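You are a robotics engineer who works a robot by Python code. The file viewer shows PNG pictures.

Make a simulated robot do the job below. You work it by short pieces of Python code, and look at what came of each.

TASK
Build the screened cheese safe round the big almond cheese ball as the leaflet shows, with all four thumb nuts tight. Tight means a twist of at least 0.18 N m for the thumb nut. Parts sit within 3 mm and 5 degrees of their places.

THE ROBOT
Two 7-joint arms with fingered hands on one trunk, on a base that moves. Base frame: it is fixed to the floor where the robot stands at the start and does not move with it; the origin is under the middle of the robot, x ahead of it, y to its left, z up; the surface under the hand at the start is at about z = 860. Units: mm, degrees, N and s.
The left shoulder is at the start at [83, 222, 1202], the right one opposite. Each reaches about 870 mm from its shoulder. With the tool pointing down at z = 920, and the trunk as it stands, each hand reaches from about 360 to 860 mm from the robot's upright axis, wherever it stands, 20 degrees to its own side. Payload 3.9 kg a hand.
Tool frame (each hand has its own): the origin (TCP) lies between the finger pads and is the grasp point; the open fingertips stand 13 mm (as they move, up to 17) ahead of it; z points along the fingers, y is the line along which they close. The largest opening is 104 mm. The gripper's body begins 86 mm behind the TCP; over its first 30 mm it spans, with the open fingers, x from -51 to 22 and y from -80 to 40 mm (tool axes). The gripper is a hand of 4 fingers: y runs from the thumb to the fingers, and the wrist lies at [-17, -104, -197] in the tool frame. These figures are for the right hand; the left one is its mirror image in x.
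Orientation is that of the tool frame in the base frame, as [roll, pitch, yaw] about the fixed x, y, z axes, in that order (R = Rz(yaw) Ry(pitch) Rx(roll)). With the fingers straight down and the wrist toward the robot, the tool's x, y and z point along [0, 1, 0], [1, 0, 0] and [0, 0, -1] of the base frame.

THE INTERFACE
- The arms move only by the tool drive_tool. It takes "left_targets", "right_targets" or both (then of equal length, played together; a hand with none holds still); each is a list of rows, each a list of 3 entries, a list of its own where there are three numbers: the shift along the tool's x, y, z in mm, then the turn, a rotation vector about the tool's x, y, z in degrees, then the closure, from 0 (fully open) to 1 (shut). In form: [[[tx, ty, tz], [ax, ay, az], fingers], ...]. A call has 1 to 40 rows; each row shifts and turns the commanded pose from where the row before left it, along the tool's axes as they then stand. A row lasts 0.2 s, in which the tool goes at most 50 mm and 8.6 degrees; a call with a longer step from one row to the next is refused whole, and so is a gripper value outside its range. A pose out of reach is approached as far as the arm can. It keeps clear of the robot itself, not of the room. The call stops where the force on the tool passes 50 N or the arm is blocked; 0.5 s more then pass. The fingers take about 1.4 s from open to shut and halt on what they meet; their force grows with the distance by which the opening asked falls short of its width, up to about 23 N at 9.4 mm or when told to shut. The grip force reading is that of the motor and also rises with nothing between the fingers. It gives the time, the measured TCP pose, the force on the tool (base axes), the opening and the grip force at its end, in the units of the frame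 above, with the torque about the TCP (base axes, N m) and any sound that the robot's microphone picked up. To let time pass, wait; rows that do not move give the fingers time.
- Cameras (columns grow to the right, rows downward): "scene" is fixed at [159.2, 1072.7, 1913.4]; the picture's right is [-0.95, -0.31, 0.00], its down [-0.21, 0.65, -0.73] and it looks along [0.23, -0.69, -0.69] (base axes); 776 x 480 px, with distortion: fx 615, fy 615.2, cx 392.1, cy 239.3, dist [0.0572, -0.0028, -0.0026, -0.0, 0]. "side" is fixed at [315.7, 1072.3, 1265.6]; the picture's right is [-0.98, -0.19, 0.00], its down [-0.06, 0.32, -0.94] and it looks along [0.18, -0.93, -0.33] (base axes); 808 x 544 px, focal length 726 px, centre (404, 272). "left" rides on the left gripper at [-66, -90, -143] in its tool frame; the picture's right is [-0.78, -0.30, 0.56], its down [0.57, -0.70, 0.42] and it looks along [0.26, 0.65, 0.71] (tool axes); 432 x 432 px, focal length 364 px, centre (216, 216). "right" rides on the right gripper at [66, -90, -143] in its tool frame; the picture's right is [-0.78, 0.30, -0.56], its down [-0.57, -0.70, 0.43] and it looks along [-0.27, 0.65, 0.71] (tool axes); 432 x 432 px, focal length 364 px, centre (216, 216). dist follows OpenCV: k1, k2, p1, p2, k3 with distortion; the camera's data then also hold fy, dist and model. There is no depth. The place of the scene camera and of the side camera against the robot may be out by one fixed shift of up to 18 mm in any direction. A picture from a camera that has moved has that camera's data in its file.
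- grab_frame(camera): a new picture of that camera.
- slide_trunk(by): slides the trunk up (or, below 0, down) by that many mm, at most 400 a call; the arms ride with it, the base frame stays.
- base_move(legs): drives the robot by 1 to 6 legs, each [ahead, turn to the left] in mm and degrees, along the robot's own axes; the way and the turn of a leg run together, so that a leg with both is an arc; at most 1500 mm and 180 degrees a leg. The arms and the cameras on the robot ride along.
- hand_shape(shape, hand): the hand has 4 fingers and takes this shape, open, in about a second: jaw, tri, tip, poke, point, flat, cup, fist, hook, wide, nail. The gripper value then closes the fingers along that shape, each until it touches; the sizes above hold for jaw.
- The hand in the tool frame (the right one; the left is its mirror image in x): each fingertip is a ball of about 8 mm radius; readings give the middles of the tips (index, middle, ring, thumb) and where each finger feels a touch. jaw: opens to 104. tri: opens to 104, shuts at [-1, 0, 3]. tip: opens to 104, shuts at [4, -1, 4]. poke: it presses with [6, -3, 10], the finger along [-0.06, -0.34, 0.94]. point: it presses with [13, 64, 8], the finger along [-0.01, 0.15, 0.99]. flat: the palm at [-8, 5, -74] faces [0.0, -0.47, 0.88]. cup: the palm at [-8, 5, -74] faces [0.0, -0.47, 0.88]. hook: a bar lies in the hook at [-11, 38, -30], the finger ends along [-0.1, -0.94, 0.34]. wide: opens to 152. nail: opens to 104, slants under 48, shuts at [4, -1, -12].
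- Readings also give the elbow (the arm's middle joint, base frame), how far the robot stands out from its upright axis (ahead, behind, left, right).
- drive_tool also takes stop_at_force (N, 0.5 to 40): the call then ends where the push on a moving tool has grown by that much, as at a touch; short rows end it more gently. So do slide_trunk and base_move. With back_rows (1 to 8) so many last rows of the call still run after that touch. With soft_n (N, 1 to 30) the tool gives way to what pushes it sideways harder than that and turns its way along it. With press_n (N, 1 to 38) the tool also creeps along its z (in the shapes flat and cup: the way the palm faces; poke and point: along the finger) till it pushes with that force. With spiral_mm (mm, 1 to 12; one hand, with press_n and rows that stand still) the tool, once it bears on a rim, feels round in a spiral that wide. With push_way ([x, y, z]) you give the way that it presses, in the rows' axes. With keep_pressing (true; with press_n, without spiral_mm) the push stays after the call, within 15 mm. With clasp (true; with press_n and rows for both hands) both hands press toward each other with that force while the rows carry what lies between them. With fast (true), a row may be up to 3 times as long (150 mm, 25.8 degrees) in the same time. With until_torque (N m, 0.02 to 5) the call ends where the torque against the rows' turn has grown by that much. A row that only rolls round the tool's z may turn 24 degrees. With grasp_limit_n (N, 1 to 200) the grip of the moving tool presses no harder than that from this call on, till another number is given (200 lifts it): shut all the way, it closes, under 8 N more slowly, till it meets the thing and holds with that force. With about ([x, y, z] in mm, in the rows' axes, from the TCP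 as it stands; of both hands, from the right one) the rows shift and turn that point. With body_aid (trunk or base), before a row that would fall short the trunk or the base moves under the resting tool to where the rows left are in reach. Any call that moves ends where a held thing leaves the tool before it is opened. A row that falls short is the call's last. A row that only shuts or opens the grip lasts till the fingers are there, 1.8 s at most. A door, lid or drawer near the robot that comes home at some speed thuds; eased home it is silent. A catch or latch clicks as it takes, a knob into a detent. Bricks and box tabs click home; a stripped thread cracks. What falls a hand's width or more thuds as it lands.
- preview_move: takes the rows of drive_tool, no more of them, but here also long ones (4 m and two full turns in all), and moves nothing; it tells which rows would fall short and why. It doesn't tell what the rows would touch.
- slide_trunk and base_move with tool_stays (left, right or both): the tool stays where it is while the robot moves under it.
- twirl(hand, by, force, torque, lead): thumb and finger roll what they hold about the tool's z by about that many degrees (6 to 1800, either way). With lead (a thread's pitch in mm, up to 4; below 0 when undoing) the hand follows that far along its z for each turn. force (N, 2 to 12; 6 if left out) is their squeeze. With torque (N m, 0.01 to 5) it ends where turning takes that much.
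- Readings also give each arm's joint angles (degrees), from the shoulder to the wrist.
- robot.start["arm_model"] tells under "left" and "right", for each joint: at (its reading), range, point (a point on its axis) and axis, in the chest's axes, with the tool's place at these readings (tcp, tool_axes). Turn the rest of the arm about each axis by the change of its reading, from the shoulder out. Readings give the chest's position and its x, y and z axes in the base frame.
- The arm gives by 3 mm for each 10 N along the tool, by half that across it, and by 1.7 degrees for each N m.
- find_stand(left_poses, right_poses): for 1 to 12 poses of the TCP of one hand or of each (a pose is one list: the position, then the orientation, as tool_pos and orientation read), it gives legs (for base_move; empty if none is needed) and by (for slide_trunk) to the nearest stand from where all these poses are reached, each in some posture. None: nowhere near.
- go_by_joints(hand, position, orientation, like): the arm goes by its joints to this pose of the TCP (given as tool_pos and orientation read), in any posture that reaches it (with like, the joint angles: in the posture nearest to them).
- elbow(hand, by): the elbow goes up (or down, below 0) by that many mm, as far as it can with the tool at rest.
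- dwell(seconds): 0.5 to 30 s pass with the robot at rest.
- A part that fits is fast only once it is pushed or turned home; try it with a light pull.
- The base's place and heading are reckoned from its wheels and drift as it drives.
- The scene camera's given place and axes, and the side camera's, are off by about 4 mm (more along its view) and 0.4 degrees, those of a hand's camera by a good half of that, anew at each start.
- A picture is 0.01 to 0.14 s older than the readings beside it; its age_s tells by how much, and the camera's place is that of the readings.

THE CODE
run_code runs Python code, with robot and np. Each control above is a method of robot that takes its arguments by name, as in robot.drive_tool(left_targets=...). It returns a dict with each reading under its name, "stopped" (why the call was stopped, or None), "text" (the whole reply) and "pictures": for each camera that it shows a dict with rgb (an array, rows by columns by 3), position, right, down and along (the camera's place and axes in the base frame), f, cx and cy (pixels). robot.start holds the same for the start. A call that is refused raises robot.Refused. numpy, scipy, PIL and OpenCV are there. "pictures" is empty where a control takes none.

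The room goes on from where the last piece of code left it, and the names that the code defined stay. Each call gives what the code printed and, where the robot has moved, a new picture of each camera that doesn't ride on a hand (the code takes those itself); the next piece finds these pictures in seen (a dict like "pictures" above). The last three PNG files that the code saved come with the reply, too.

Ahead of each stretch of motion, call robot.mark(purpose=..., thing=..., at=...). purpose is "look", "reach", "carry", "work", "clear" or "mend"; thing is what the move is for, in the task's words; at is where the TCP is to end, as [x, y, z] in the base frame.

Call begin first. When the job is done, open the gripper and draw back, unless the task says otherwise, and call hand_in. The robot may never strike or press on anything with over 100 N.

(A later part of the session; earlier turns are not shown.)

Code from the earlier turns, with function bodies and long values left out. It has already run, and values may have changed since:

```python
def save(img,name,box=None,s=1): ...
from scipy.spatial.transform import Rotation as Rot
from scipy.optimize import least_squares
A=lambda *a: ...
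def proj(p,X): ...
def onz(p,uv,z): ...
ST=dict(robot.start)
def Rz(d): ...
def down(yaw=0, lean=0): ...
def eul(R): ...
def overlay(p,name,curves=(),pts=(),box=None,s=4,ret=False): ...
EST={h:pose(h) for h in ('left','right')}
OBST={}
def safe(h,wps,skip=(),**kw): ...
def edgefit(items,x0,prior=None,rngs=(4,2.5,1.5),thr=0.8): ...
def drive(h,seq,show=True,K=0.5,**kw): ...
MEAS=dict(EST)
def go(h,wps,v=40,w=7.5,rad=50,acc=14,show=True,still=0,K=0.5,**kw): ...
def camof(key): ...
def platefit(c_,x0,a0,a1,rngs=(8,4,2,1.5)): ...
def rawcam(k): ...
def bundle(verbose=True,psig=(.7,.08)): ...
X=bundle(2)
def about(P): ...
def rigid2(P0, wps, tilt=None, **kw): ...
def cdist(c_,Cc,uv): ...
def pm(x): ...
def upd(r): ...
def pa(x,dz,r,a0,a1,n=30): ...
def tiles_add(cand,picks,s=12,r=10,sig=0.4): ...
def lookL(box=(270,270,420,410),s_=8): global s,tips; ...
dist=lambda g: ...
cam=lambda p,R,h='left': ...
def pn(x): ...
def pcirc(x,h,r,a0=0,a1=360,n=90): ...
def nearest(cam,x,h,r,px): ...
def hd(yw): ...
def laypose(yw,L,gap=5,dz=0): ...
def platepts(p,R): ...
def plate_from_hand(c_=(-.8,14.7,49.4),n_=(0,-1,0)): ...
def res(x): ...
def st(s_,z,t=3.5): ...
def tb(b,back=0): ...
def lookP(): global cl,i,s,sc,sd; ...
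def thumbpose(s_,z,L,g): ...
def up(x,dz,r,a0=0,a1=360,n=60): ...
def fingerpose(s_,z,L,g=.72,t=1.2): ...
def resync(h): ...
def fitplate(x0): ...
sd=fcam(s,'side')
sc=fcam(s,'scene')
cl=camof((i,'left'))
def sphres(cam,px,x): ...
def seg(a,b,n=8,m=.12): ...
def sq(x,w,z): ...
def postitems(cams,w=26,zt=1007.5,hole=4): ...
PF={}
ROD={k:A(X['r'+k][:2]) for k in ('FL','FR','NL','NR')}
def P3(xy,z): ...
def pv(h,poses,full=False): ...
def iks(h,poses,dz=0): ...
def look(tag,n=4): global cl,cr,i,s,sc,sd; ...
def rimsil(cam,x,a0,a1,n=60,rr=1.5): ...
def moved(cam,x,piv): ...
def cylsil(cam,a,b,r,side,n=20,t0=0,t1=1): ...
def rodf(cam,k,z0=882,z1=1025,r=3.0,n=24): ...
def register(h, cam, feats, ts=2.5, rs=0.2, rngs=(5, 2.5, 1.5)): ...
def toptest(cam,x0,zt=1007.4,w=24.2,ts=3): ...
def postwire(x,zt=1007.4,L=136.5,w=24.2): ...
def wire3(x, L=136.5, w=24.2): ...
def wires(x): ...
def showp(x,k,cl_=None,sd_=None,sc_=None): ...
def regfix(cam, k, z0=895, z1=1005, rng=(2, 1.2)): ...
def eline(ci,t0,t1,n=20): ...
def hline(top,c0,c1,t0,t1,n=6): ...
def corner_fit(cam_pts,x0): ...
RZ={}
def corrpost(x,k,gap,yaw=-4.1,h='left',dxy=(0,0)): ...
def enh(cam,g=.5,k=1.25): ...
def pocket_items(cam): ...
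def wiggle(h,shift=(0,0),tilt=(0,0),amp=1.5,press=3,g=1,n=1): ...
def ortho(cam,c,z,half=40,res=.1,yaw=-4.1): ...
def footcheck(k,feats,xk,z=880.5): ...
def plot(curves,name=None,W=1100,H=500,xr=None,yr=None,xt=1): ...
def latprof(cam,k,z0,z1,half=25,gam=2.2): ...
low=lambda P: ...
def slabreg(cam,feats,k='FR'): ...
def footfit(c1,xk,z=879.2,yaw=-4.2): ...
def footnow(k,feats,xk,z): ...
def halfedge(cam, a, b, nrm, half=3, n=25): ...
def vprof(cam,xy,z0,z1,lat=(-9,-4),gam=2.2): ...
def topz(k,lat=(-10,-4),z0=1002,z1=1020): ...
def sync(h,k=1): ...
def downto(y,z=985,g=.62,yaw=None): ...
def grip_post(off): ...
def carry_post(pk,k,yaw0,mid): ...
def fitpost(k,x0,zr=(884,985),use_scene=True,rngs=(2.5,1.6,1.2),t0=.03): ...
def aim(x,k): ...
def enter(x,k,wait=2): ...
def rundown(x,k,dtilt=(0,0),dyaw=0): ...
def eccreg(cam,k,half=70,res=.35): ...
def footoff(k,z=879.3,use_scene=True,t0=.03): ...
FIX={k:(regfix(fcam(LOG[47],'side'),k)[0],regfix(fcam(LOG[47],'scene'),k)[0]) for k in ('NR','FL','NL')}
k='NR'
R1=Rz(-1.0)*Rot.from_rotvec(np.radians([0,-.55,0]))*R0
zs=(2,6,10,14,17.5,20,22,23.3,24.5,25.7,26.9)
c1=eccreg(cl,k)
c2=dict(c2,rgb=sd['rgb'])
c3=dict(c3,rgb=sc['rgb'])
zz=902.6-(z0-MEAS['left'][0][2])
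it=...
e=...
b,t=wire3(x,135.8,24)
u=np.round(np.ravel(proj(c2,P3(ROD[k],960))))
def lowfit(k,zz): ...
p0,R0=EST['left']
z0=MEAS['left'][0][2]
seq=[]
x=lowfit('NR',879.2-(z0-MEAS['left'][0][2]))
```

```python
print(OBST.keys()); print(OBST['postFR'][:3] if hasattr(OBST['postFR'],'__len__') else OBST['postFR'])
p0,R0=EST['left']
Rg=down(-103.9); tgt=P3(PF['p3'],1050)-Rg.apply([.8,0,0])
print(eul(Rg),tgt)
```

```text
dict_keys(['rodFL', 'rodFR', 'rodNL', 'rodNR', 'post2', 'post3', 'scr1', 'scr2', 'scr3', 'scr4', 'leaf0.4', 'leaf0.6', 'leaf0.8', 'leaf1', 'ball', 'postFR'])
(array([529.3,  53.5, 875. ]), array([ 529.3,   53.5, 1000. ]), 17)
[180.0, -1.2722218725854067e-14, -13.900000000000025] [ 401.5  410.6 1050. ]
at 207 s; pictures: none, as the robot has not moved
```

```python
robot.mark(purpose='clear',thing='post',at=[347,67,1070])
p0,R0=EST['left']; pr=p0+A([-.6,0,1])
r=drive('left',[(pr,R0,.8),(pr,R0,.7),(pr+A([0,0,2]),R0,.62)],K=0,show=False)
wps=[(pr+A([0,0,125]),down(-4),.6),(A([392,250,1085]),down(-55),.66),(tgt+A([0,0,22]),Rg,.69),(tgt,Rg,.69)]
if safe('left',wps,skip=('rodNR',),v=40,acc=12,rad=25):
    robot.mark(purpose='reach',thing='post',at=[402,410,985])
    r=go('left',wps,v=40,acc=12,rad=25,still=1,K=0)
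    OBST['postNR']=(P3(ROD['NR'],875),P3(ROD['NR'],1000),17)
    look('hover p3',8); y,e=toptest(cl,PF['p3']); print(y,e,edgefit.sd)
    overlay(cl,'b.png',postwire(y,y[3]),box=(130,150,430,432),s=3.5)
    z,pr_=topz('NR'); g_=np.gradient(pr_); print('NR top',z[np.argmax(np.abs(g_))])
    save(sd['rgb'],'a.png',box=(330,130,600,480),s=3)
```

```text
check ({'upper': (310, 'rodNL'), 'fore': (182, 'rodNL'), 'hand': (110, 'post2'), 'cam': (162, 'post2')}, np.float64(0.1), array([  67.,   58.,  -88.,   76.,  130.,  -70., -109.])) every row is in reach
t 213.3 stopped: None
  left [402.1, 411.2, 1047.9] [180.0, 0.2, -13.9] F [-0.7, 0.2, 0.5] T [-0.02, 0.01, 0.0] w 32.0 g 0.0 el [144.9, 487.8, 1433.6] q [66.0, 57.1, -87.4, 75.5, 129.9, -70.8, -108.8]
    left joints allow a turn about the tool's z of : [100.0, -70.0]
  fused [ 401.73  410.3  1047.95] meas-target [ 0.2  -0.33 -2.05] [ 0.03  0.15 -0.  ] rows 22
[ 400.5  410.9  -13.3 1007.4] 0.37530694828376354 [0.1 0.3 0.7 0.3]
NR top 1009.4000000000017
at 213 s; pictures: scene, side, b.png, a.png
```

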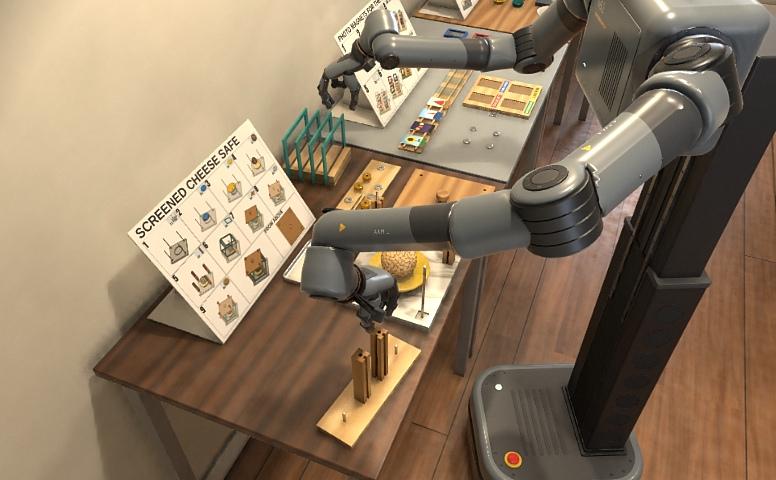

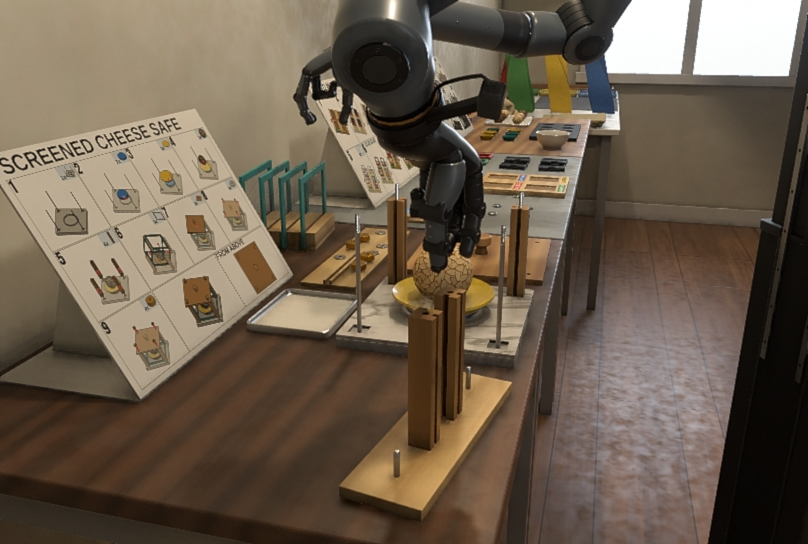

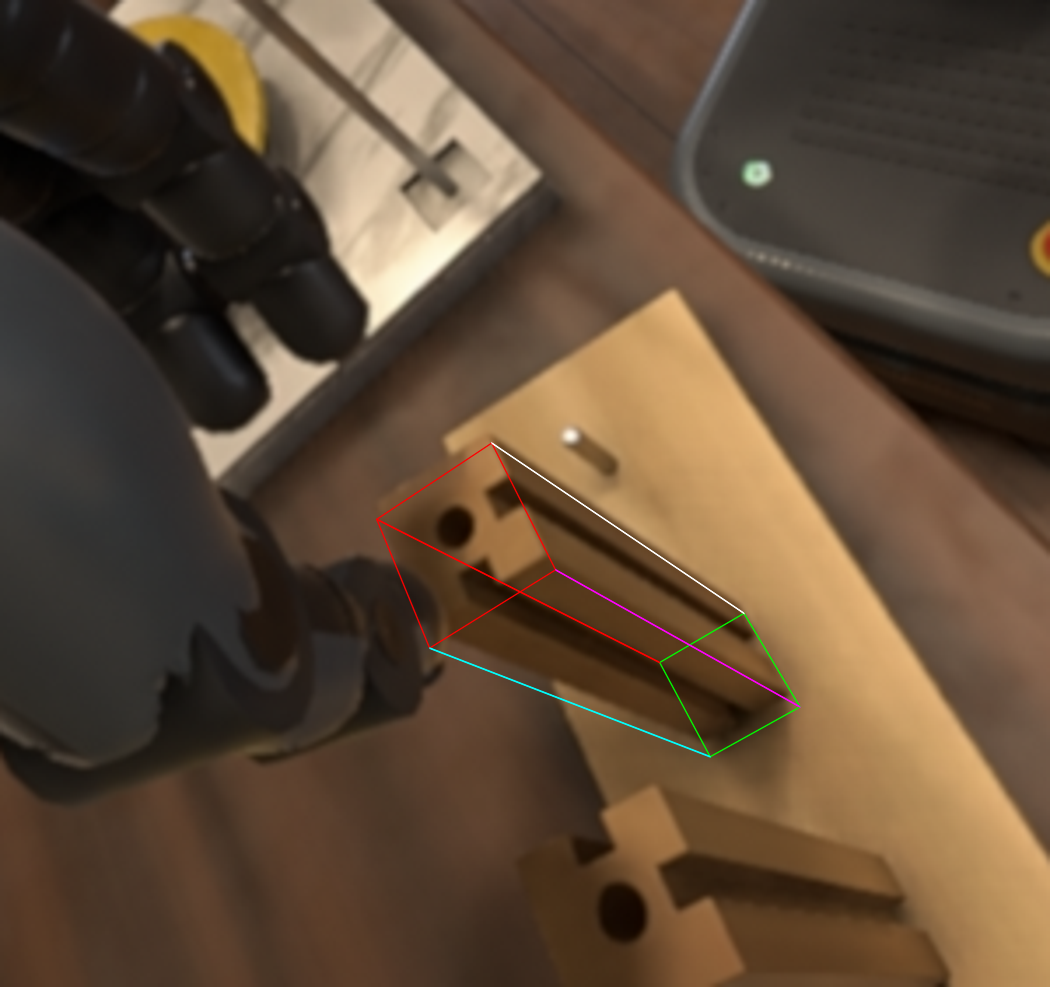

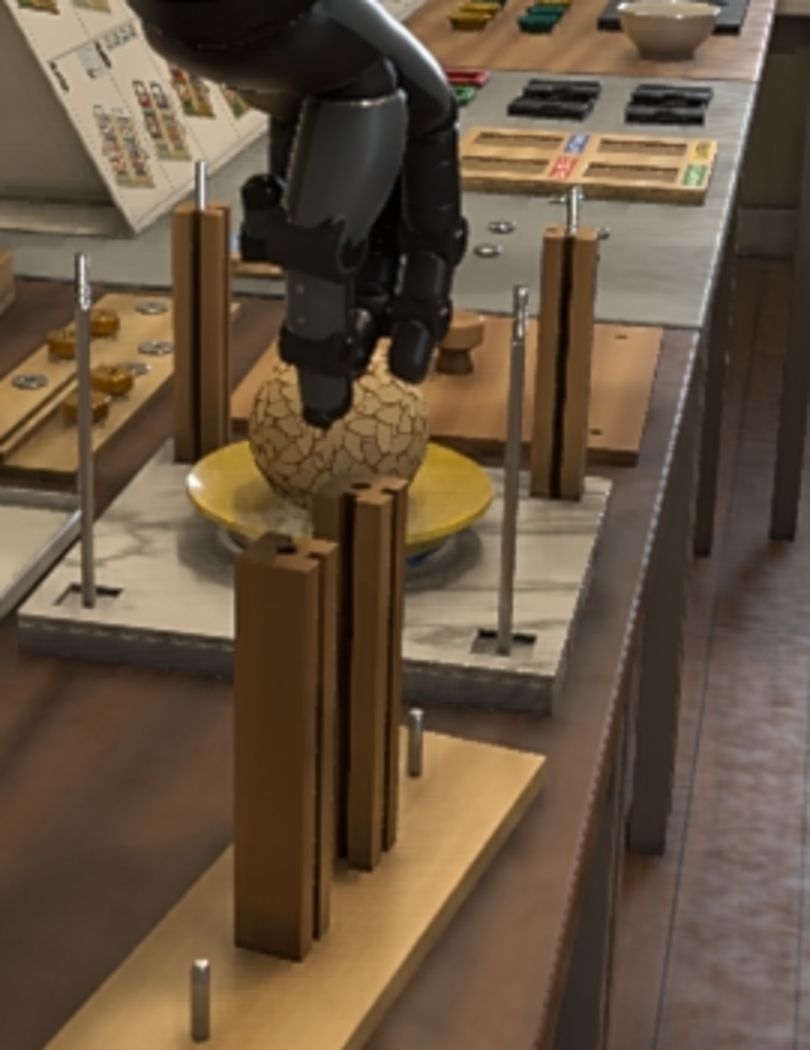

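```python
f=lambda u,v:(u/3.5+130,v/3.5+150)
for n,uv in dict(h3=(455,527),h2=(623,912),c_a=(492,444),c_b=(553,553),c_c=(378,502),d_a=(655,787),d_b=(603,812),d_c=(519,860),d_d=(745,972)).items():
    print(n,onz(cl,f(*uv),1007.4).round(1))
it=[(cl,eline(3,.1,.95,30)),(cl,eline(1,.02,.8,25)),(cl,eline(2,.1,.9,15)),(cl,hline(1,2,3,.05,.33,4)),(cl,hline(1,2,3,.68,.95,4)),(cl,hline(1,1,2,.68,.92,3)),(cl,hline(1,3,0,.08,.9,10))]
x,e=edgefit(it,np.r_[401.5,409,872.6,0,0,-103.9,23.9,134.8],prior=lambda x:A([(x[6]-23.8)/.2,(x[7]-134.8)/.3,(x[2]-872.6)/1,x[3]/.15,x[4]/.15]),rngs=(3,2,1.2))
print(x.round(2).tolist(),e)
b,t=wire3(x,x[7],x[6]); overlay(enh(cl),'b.png',[np.array(b),np.array(t)]+[np.array([u,v]) for u,v in zip(b,t)],box=(200,230,400,432),s=5)
```

```text
h3 [ 399.6  408.  1007.4]
h2 [ 414.3  466.2 1007.4]
c_a [ 386.   402.1 1007.4]
c_b [ 390.1  423.3 1007.4]
c_c [ 407.5  394.1 1007.4]
d_a [ 400.4  457.7 1007.4]
d_b [ 408.3  455.4 1007.4]
d_c [ 422.3  452.3 1007.4]
d_d [ 406.   480.5 1007.4]
[399.73, 408.08, 872.4, -0.02, -0.03, -104.31, 23.5, 134.79] 0.07752925847865898
at 213 s; pictures: b.png
```

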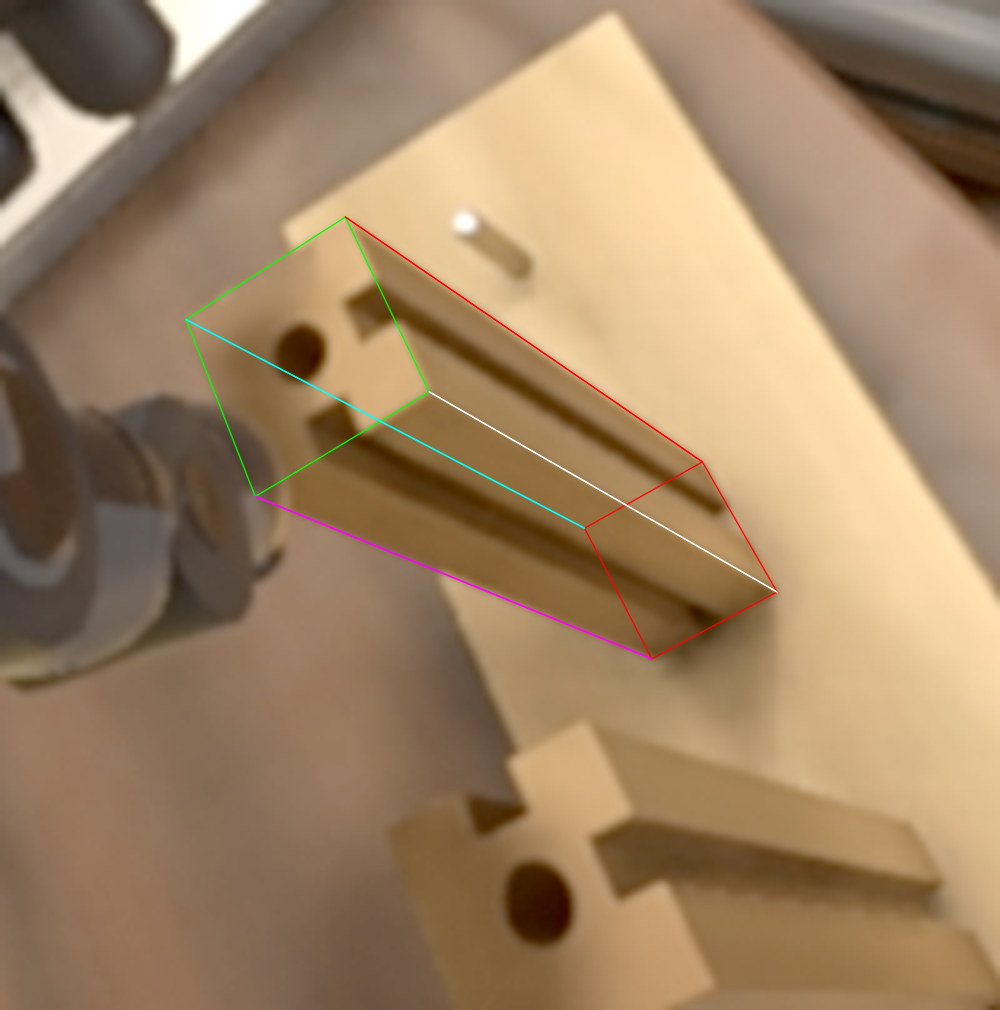

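```python
sync('left',.9)
PF['p2']=A([414.3,466.2,-14.5])
x,off=downto(A([399.73,408.08,-104.3]),z=986,g=.69,yaw=-104.3)
print(ST.get('left_touch'))
```

```text
t 214.8 stopped: None
  left [400.3, 409.4, 986.5] [179.9, 0.2, -14.3] F [0.0, 0.5, -0.4] T [-0.01, 0.01, -0.02] w 32.0 g 0.1 el [161.2, 465.2, 1393.6] q [61.5, 49.4, -87.9, 65.1, 128.9, -69.3, -114.4]
    left joints allow a turn about the tool's z of : [90.0, -100.0]
  fused [400.4  409.54 986.74] meas-target [1.45 1.26 0.74] [-0.06  0.2   0.04] rows 7
[400.54, 407.76, 871.93, -0.05, -0.01, -104.46, 23.56, 134.78] post in tool [0.5 1.6 7. ]
None
at 215 s; pictures: scene, side, b.png
```

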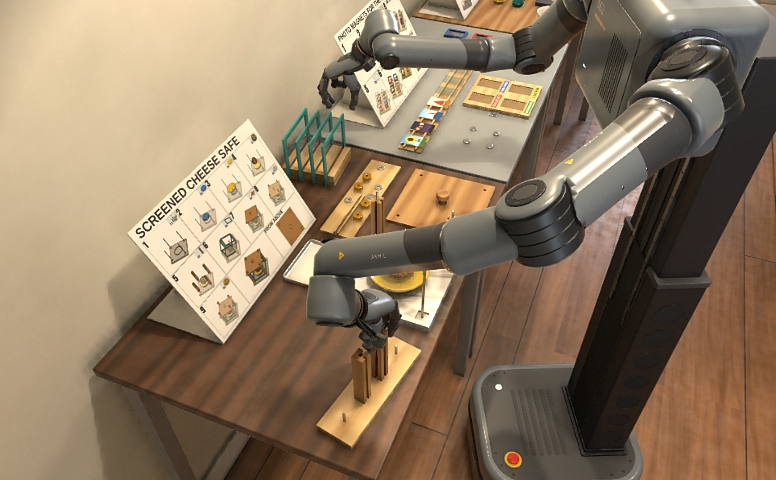

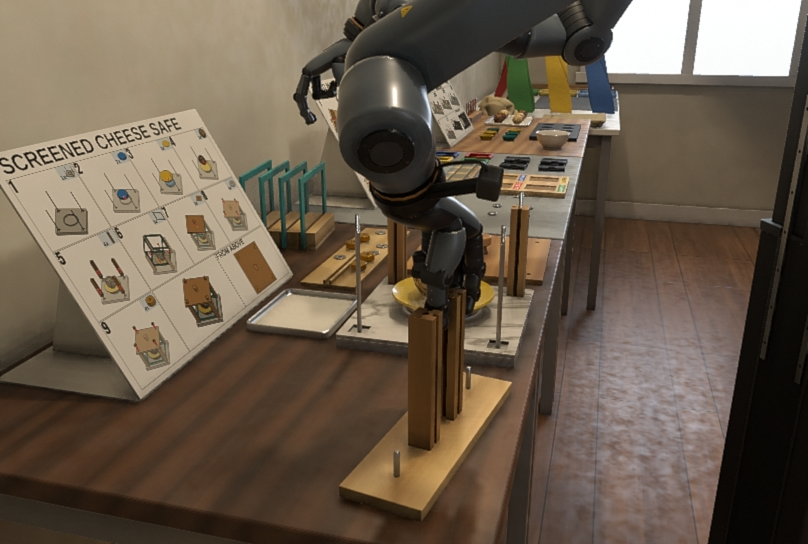

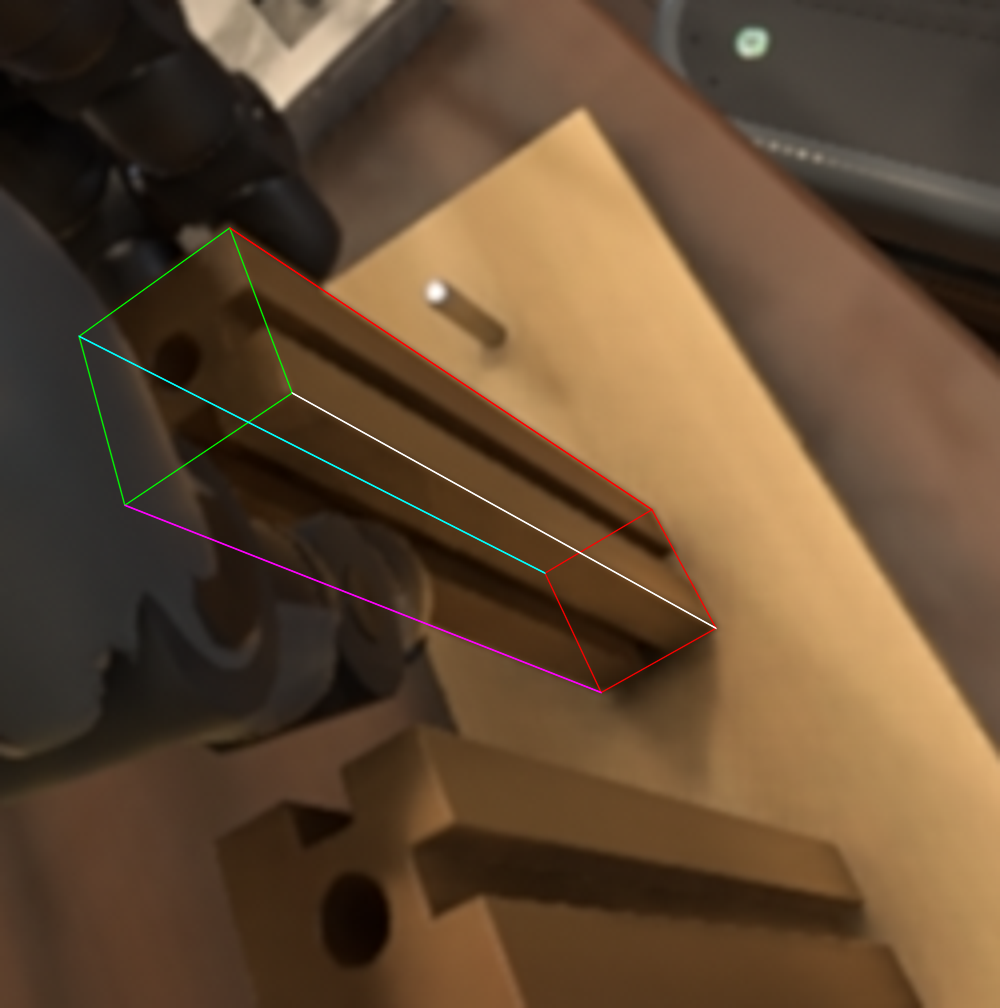

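```python
grip_post(off)
k='FL'
x0=carry_post('p3','FL',-104.4,[((465,345,1165),.45)])
```

```text
t 216.4 stopped: None
  left [398.8, 407.9, 988.1] [-180.0, 0.1, -14.3] F [-0.5, 0.3, -0.3] T [0.02, 0.02, -0.01] w 19.7 g 20.0 el [163.5, 467.6, 1395.7] q [61.5, 49.9, -88.1, 66.2, 128.8, -68.9, -113.9]
    left_mean force : [0.1, -0.15, -0.03]
    left_touch : [[-7.8, 10.9, 2.8], [10.6, 11.2, 3.7], None, [-0.4, -7.9, 1.5]]
    right_mean force : [-0.03, -0.22, -0.1]
    left joints allow a turn about the tool's z of : [100.0, -100.0]
  fused [398.55 408.5  987.85] meas-target [0.4  1.15 1.85] [0.   0.15 0.05] rows 6
[[-7.6, 15.8, 3.2], [10.6, 16.8, 3.2], [30.4, -6.8, -61.5], [-0.8, -12.9, 1.3]]
check ({'upper': (323, 'other_upper'), 'fore': (132, 'post2'), 'hand': (54, 'post2'), 'cam': (110, 'post2')}, np.float64(0.1), array([  88.,   53., -107.,  109.,   42.,  -39.,   80.])) every row is in reach
t 221.0 stopped: None
  left [540.2, 233.2, 1157.6] [-180.0, 0.2, 85.8] F [-0.2, -0.1, -0.4] T [-0.03, -0.02, -0.04] w 17.9 g 20.7 el [191.6, 460.3, 1505.2] q [87.5, 52.9, -107.1, 109.6, 41.6, -39.3, 80.0]
    left_touch : [[-7.5, 10.6, 4.6], [11.3, 9.9, 2.6], None, [-0.1, -10.9, 0.4]]
    left joints allow a turn about the tool's z of : [30.0, -130.0]
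  fused [ 540.44  232.96 1158.  ] meas-target [-1.49 -1.01 -0.04] [-0.19  0.01 -0.19] rows 22
at 221 s; pictures: scene, side, b.png, a.png
```

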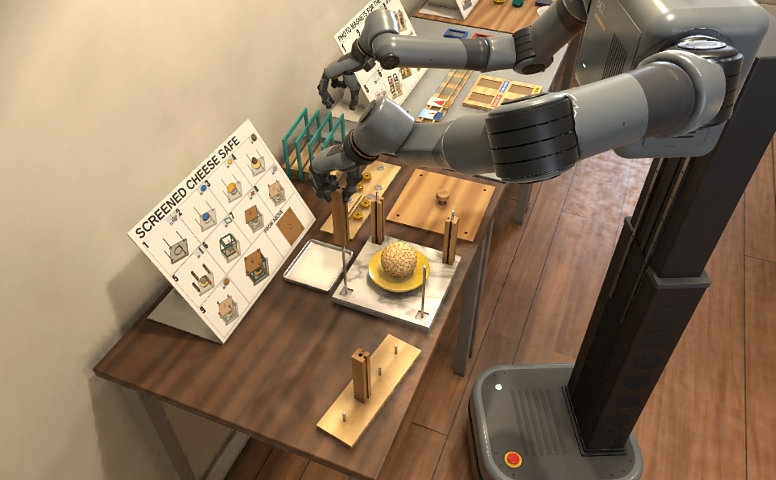

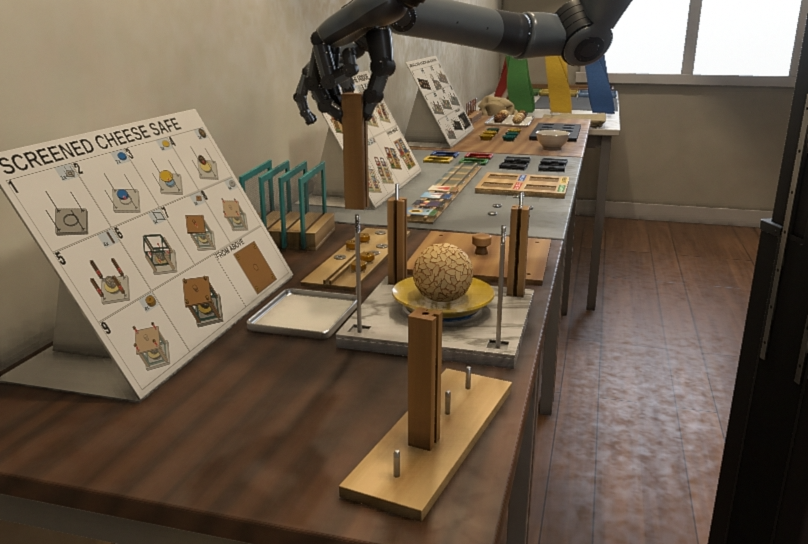

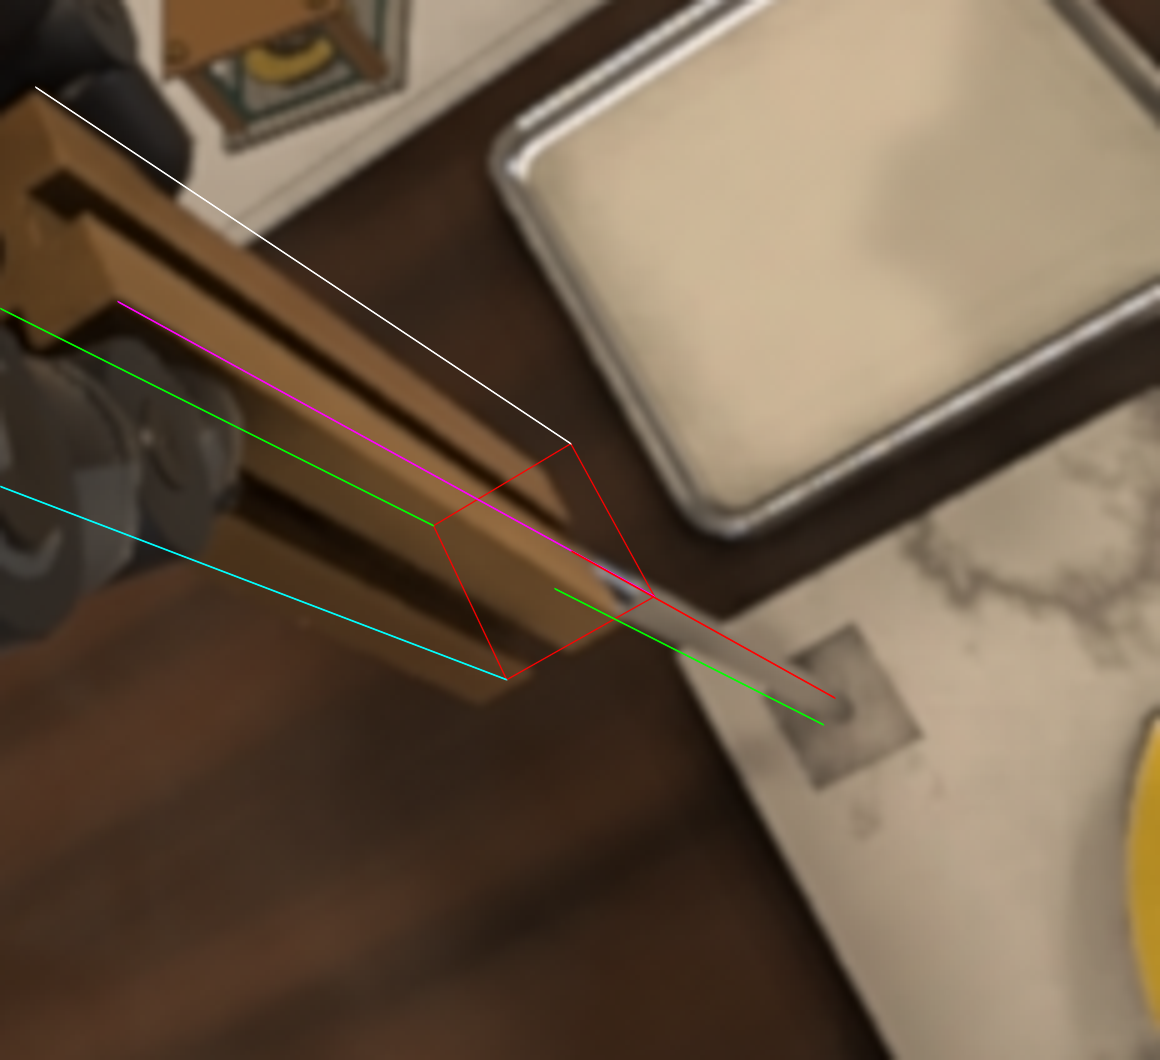

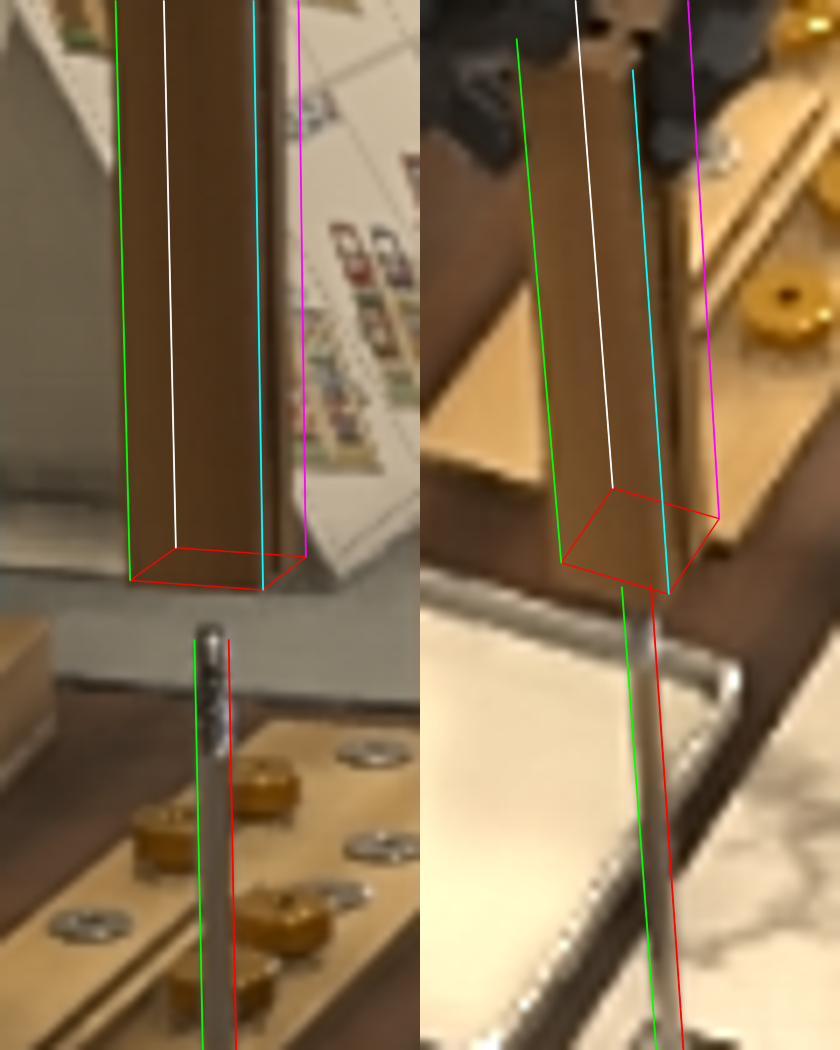

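```python
x1=x0+A([1,6,0,2.8,0,0]); x=fitpost(k,x1,rngs=(4,2.5,1.6,1.2))
```

```text
reg [1.39 0.01 3.21] [-0.06  0.04  2.96] [-0.05 -0.03  2.94]
post [ 539.88  239.79 1042.88    1.89    1.02    8.69   25.96  135.02] 0.18972261765489085 sd [0.25 0.14 0.36 0.12 0.25 0.27 0.1  0.21] 
 bottom - rod top [-2.05  5.81 11.04]
at 221 s; pictures: b.png, a.png
```

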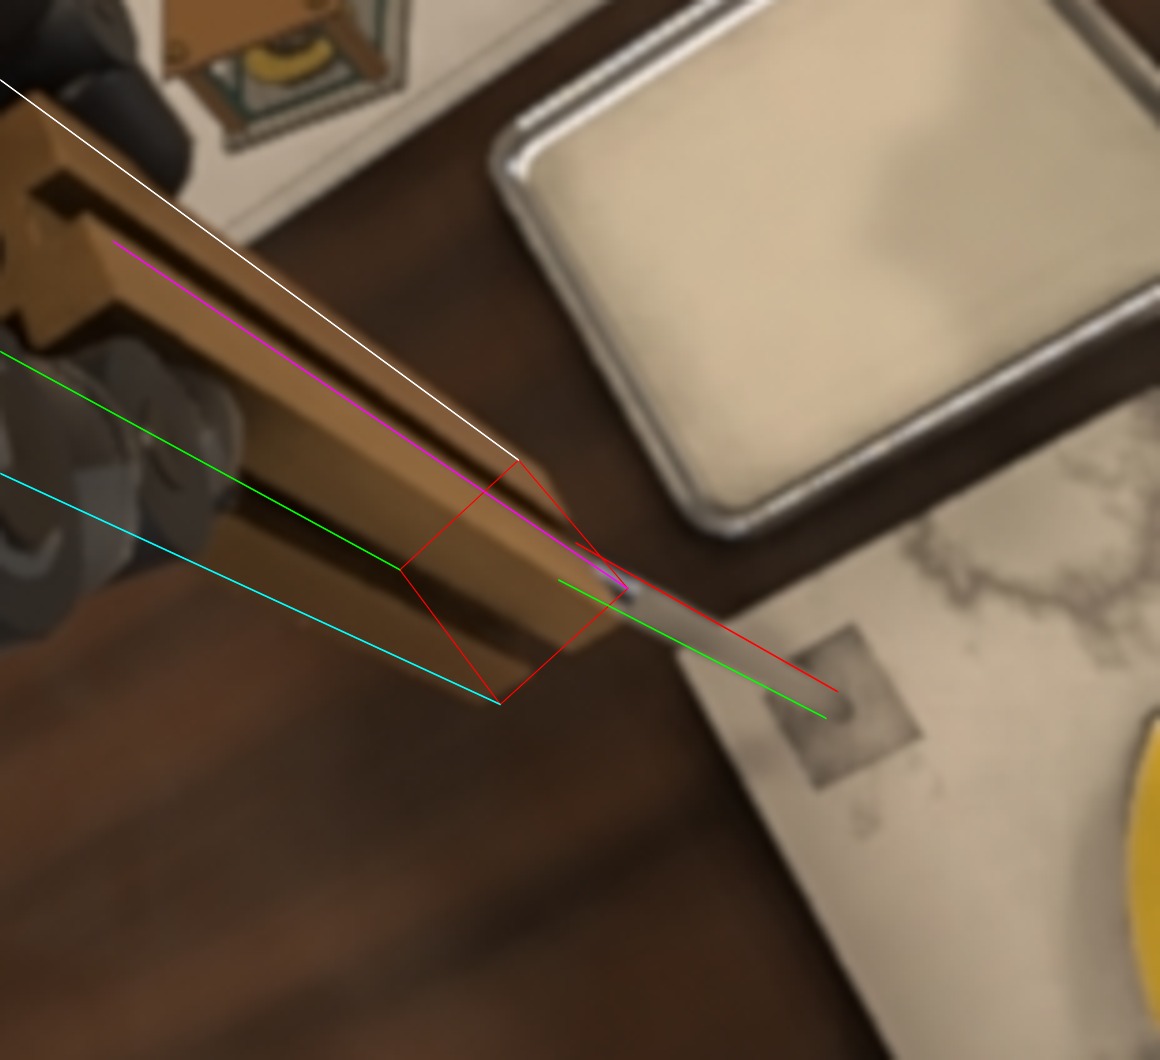

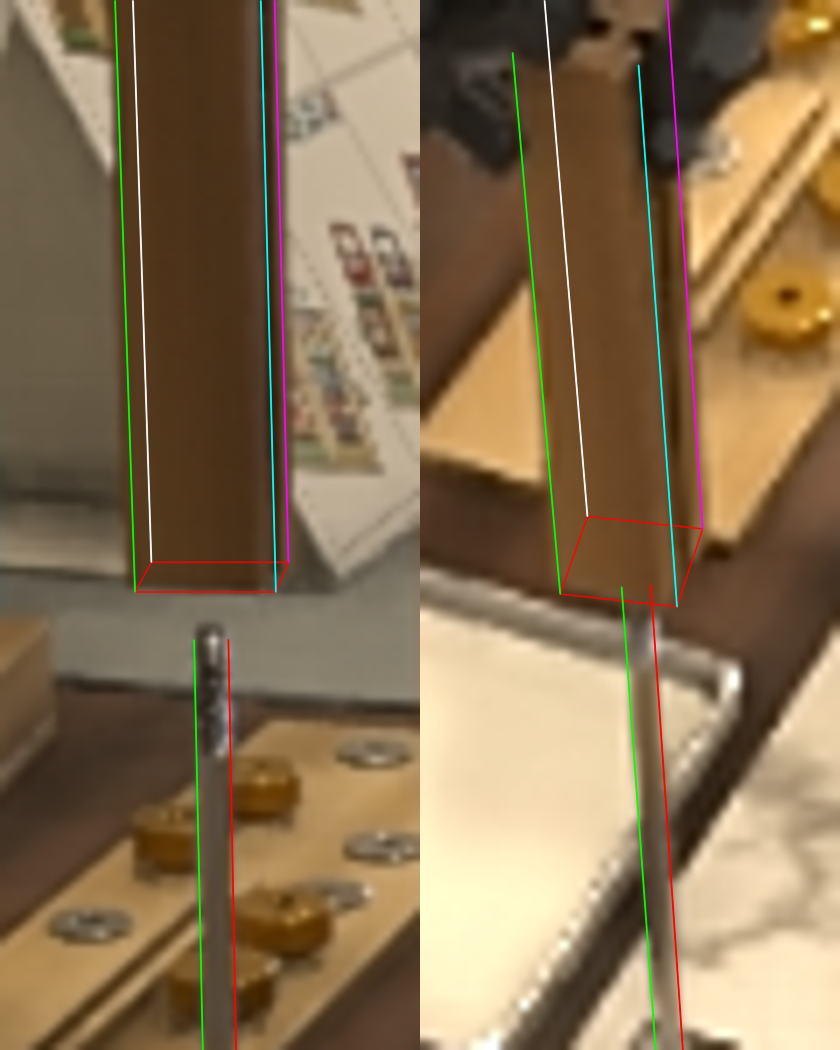

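```python
def cornerinit(k,pts,x0,box=(200,220),s_=5):
    c1=regfix(cl,k,884,985,rng=(3,2,1.2))[0]
    def res(x):
        w=wire3(x,135,23.6); o=[proj(c1,w[tp][ci]).ravel()-(A(uv)/s_+A(box)) for (tp,ci),uv in pts.items()]
        return np.r_[np.concatenate(o),(x[2]-x0[2])/1]
    sol=least_squares(res,x0[:6]); print(sol.x.round(2),sol.fun.round(1)); return sol.x
x1=cornerinit(k,{(1,3):(36,92),(1,2):(117,300),(0,3):(543,472),(0,2):(620,628),(0,1):(480,704)},x0)
x=fitpost(k,x1,rngs=(1.6,1.2,1.2))
```

```text
[ 538.7  240.2 1043.     2.2    0.9   -3.8] [ 0.4  0.5 -0.3 -0.3  0.   0.6  0.5 -0.8 -0.5  0.1  0.2]
reg [1.39 0.01 3.21] [-0.06  0.04  2.96] [-0.05 -0.03  2.94]
post [ 539.41  240.27 1042.61    1.93    1.14   -3.11   24.03  134.93] 0.15703905318752934 sd [0.19 0.11 0.35 0.1  0.19 0.27 0.08 0.26] 
 bottom - rod top [-2.52  6.29 10.78]
at 221 s; pictures: b.png, a.png
```

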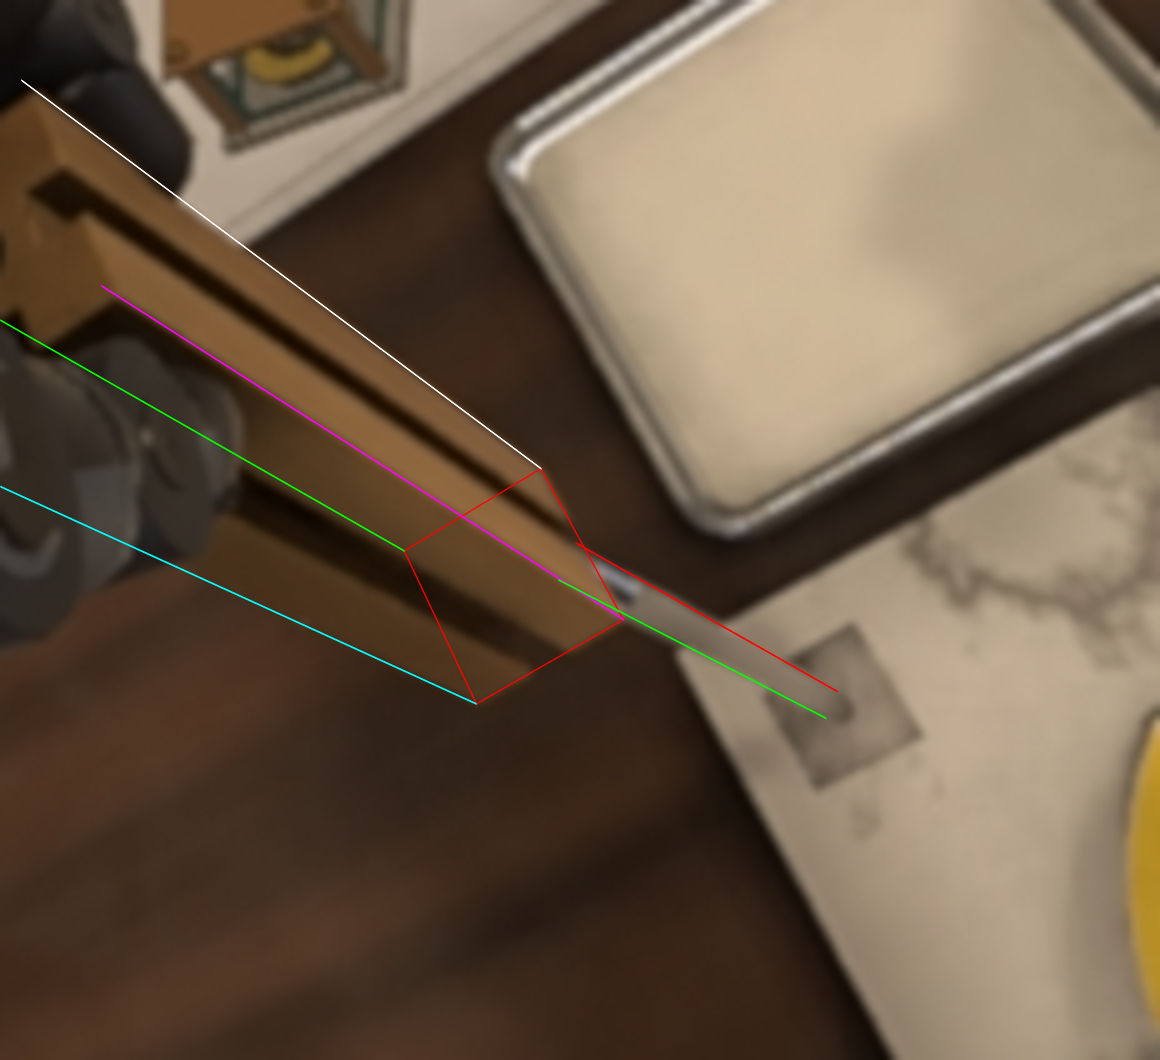

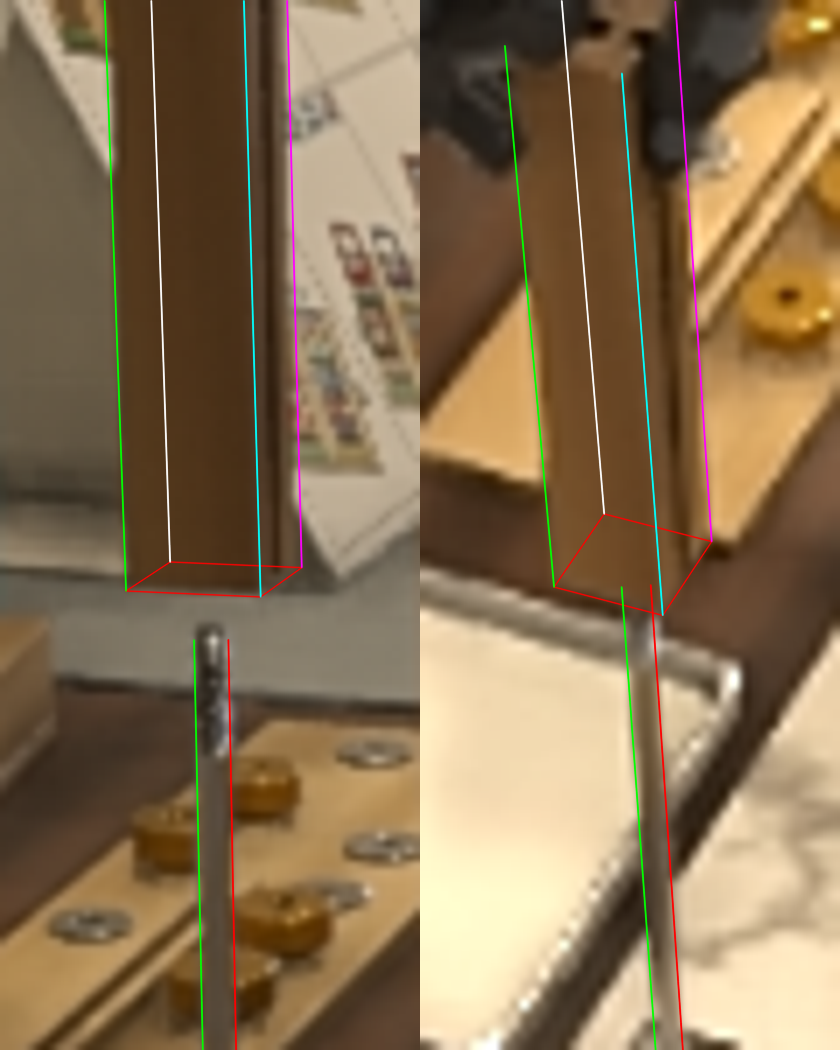

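```python
def fitpost(k,x0,zr=(884,985),use_scene=True,rngs=(2.5,1.6,1.2),t0=.03,t1=.7):
    c1,y1_,e1=regfix(cl,k,*zr,rng=(3,2,1.2)); c2,y2_,e2=regfix(sd,k,*RZ.get(k,(895,1005))); c3,y3_,e3=regfix(sc,k,*RZ.get(k,(895,1005)))
    with np.printoptions(precision=2): print('reg',y1_,y2_,y3_)
    it=[(c1,eline(3,.02,.95,30)),(c1,eline(1,.02,.5,20)),(c1,eline(2,.02,.95,15)),(c1,hline(0,2,3,.68,.92,3)),(c1,hline(0,1,2,.68,.92,3)),(c1,hline(0,1,2,.08,.3,3)),(c1,hline(1,1,2,.68,.92,3)),(c1,hline(1,3,0,.05,.25,3)),
        (c2,eline(0,t0,t1,30)),(c2,eline(2,t0,t1,30)),(c2,hline(0,0,1,.1,.9,6)),(c2,hline(1,0,1,.1,.9,6))]
    if use_scene: it+=[(c3,eline(0,t0,.65,12)),(c3,eline(2,t0,.65,12))]
    x,e=edgefit(it,np.r_[x0[:6],23.7,135],prior=lambda x:A([(x[6]-23.7)/.2,(x[7]-135)/.4]),rngs=rngs)
    with np.printoptions(precision=2): print('post',x,e,'sd',edgefit.sd,'\n bottom - rod top',x[:3]-A(X['r'+k]))
    print([round(float(np.median(((proj(c_,f(x))-E[0])*E[1]).sum(1))),2) for (c_,f),E in zip(it,edgefit.E)])
    showp(x,k,c1,c2,c3); return x
x=fitpost(k,np.r_[539.6,240.2,1042.8,2.2,.5,-3.8],rngs=(2,1.6,1.2))
```

```text
reg [1.39 0.01 3.21] [-0.06  0.04  2.96] [-0.05 -0.03  2.94]
post [ 539.63  240.37 1042.42    2.03    0.88   -3.09   24.    134.97] 0.17361444142855387 sd [0.16 0.12 0.26 0.1  0.14 0.28 0.09 0.2 ] 
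 bottom - rod top [-2.3   6.39 10.59]
[0.1, -0.14, -0.03, 0.31, 0.54, 0.62, 0.6, 0.06, 0.04, -0.44, -0.37, -0.13, 0.1, -0.14]
at 221 s; pictures: b.png, a.png
```

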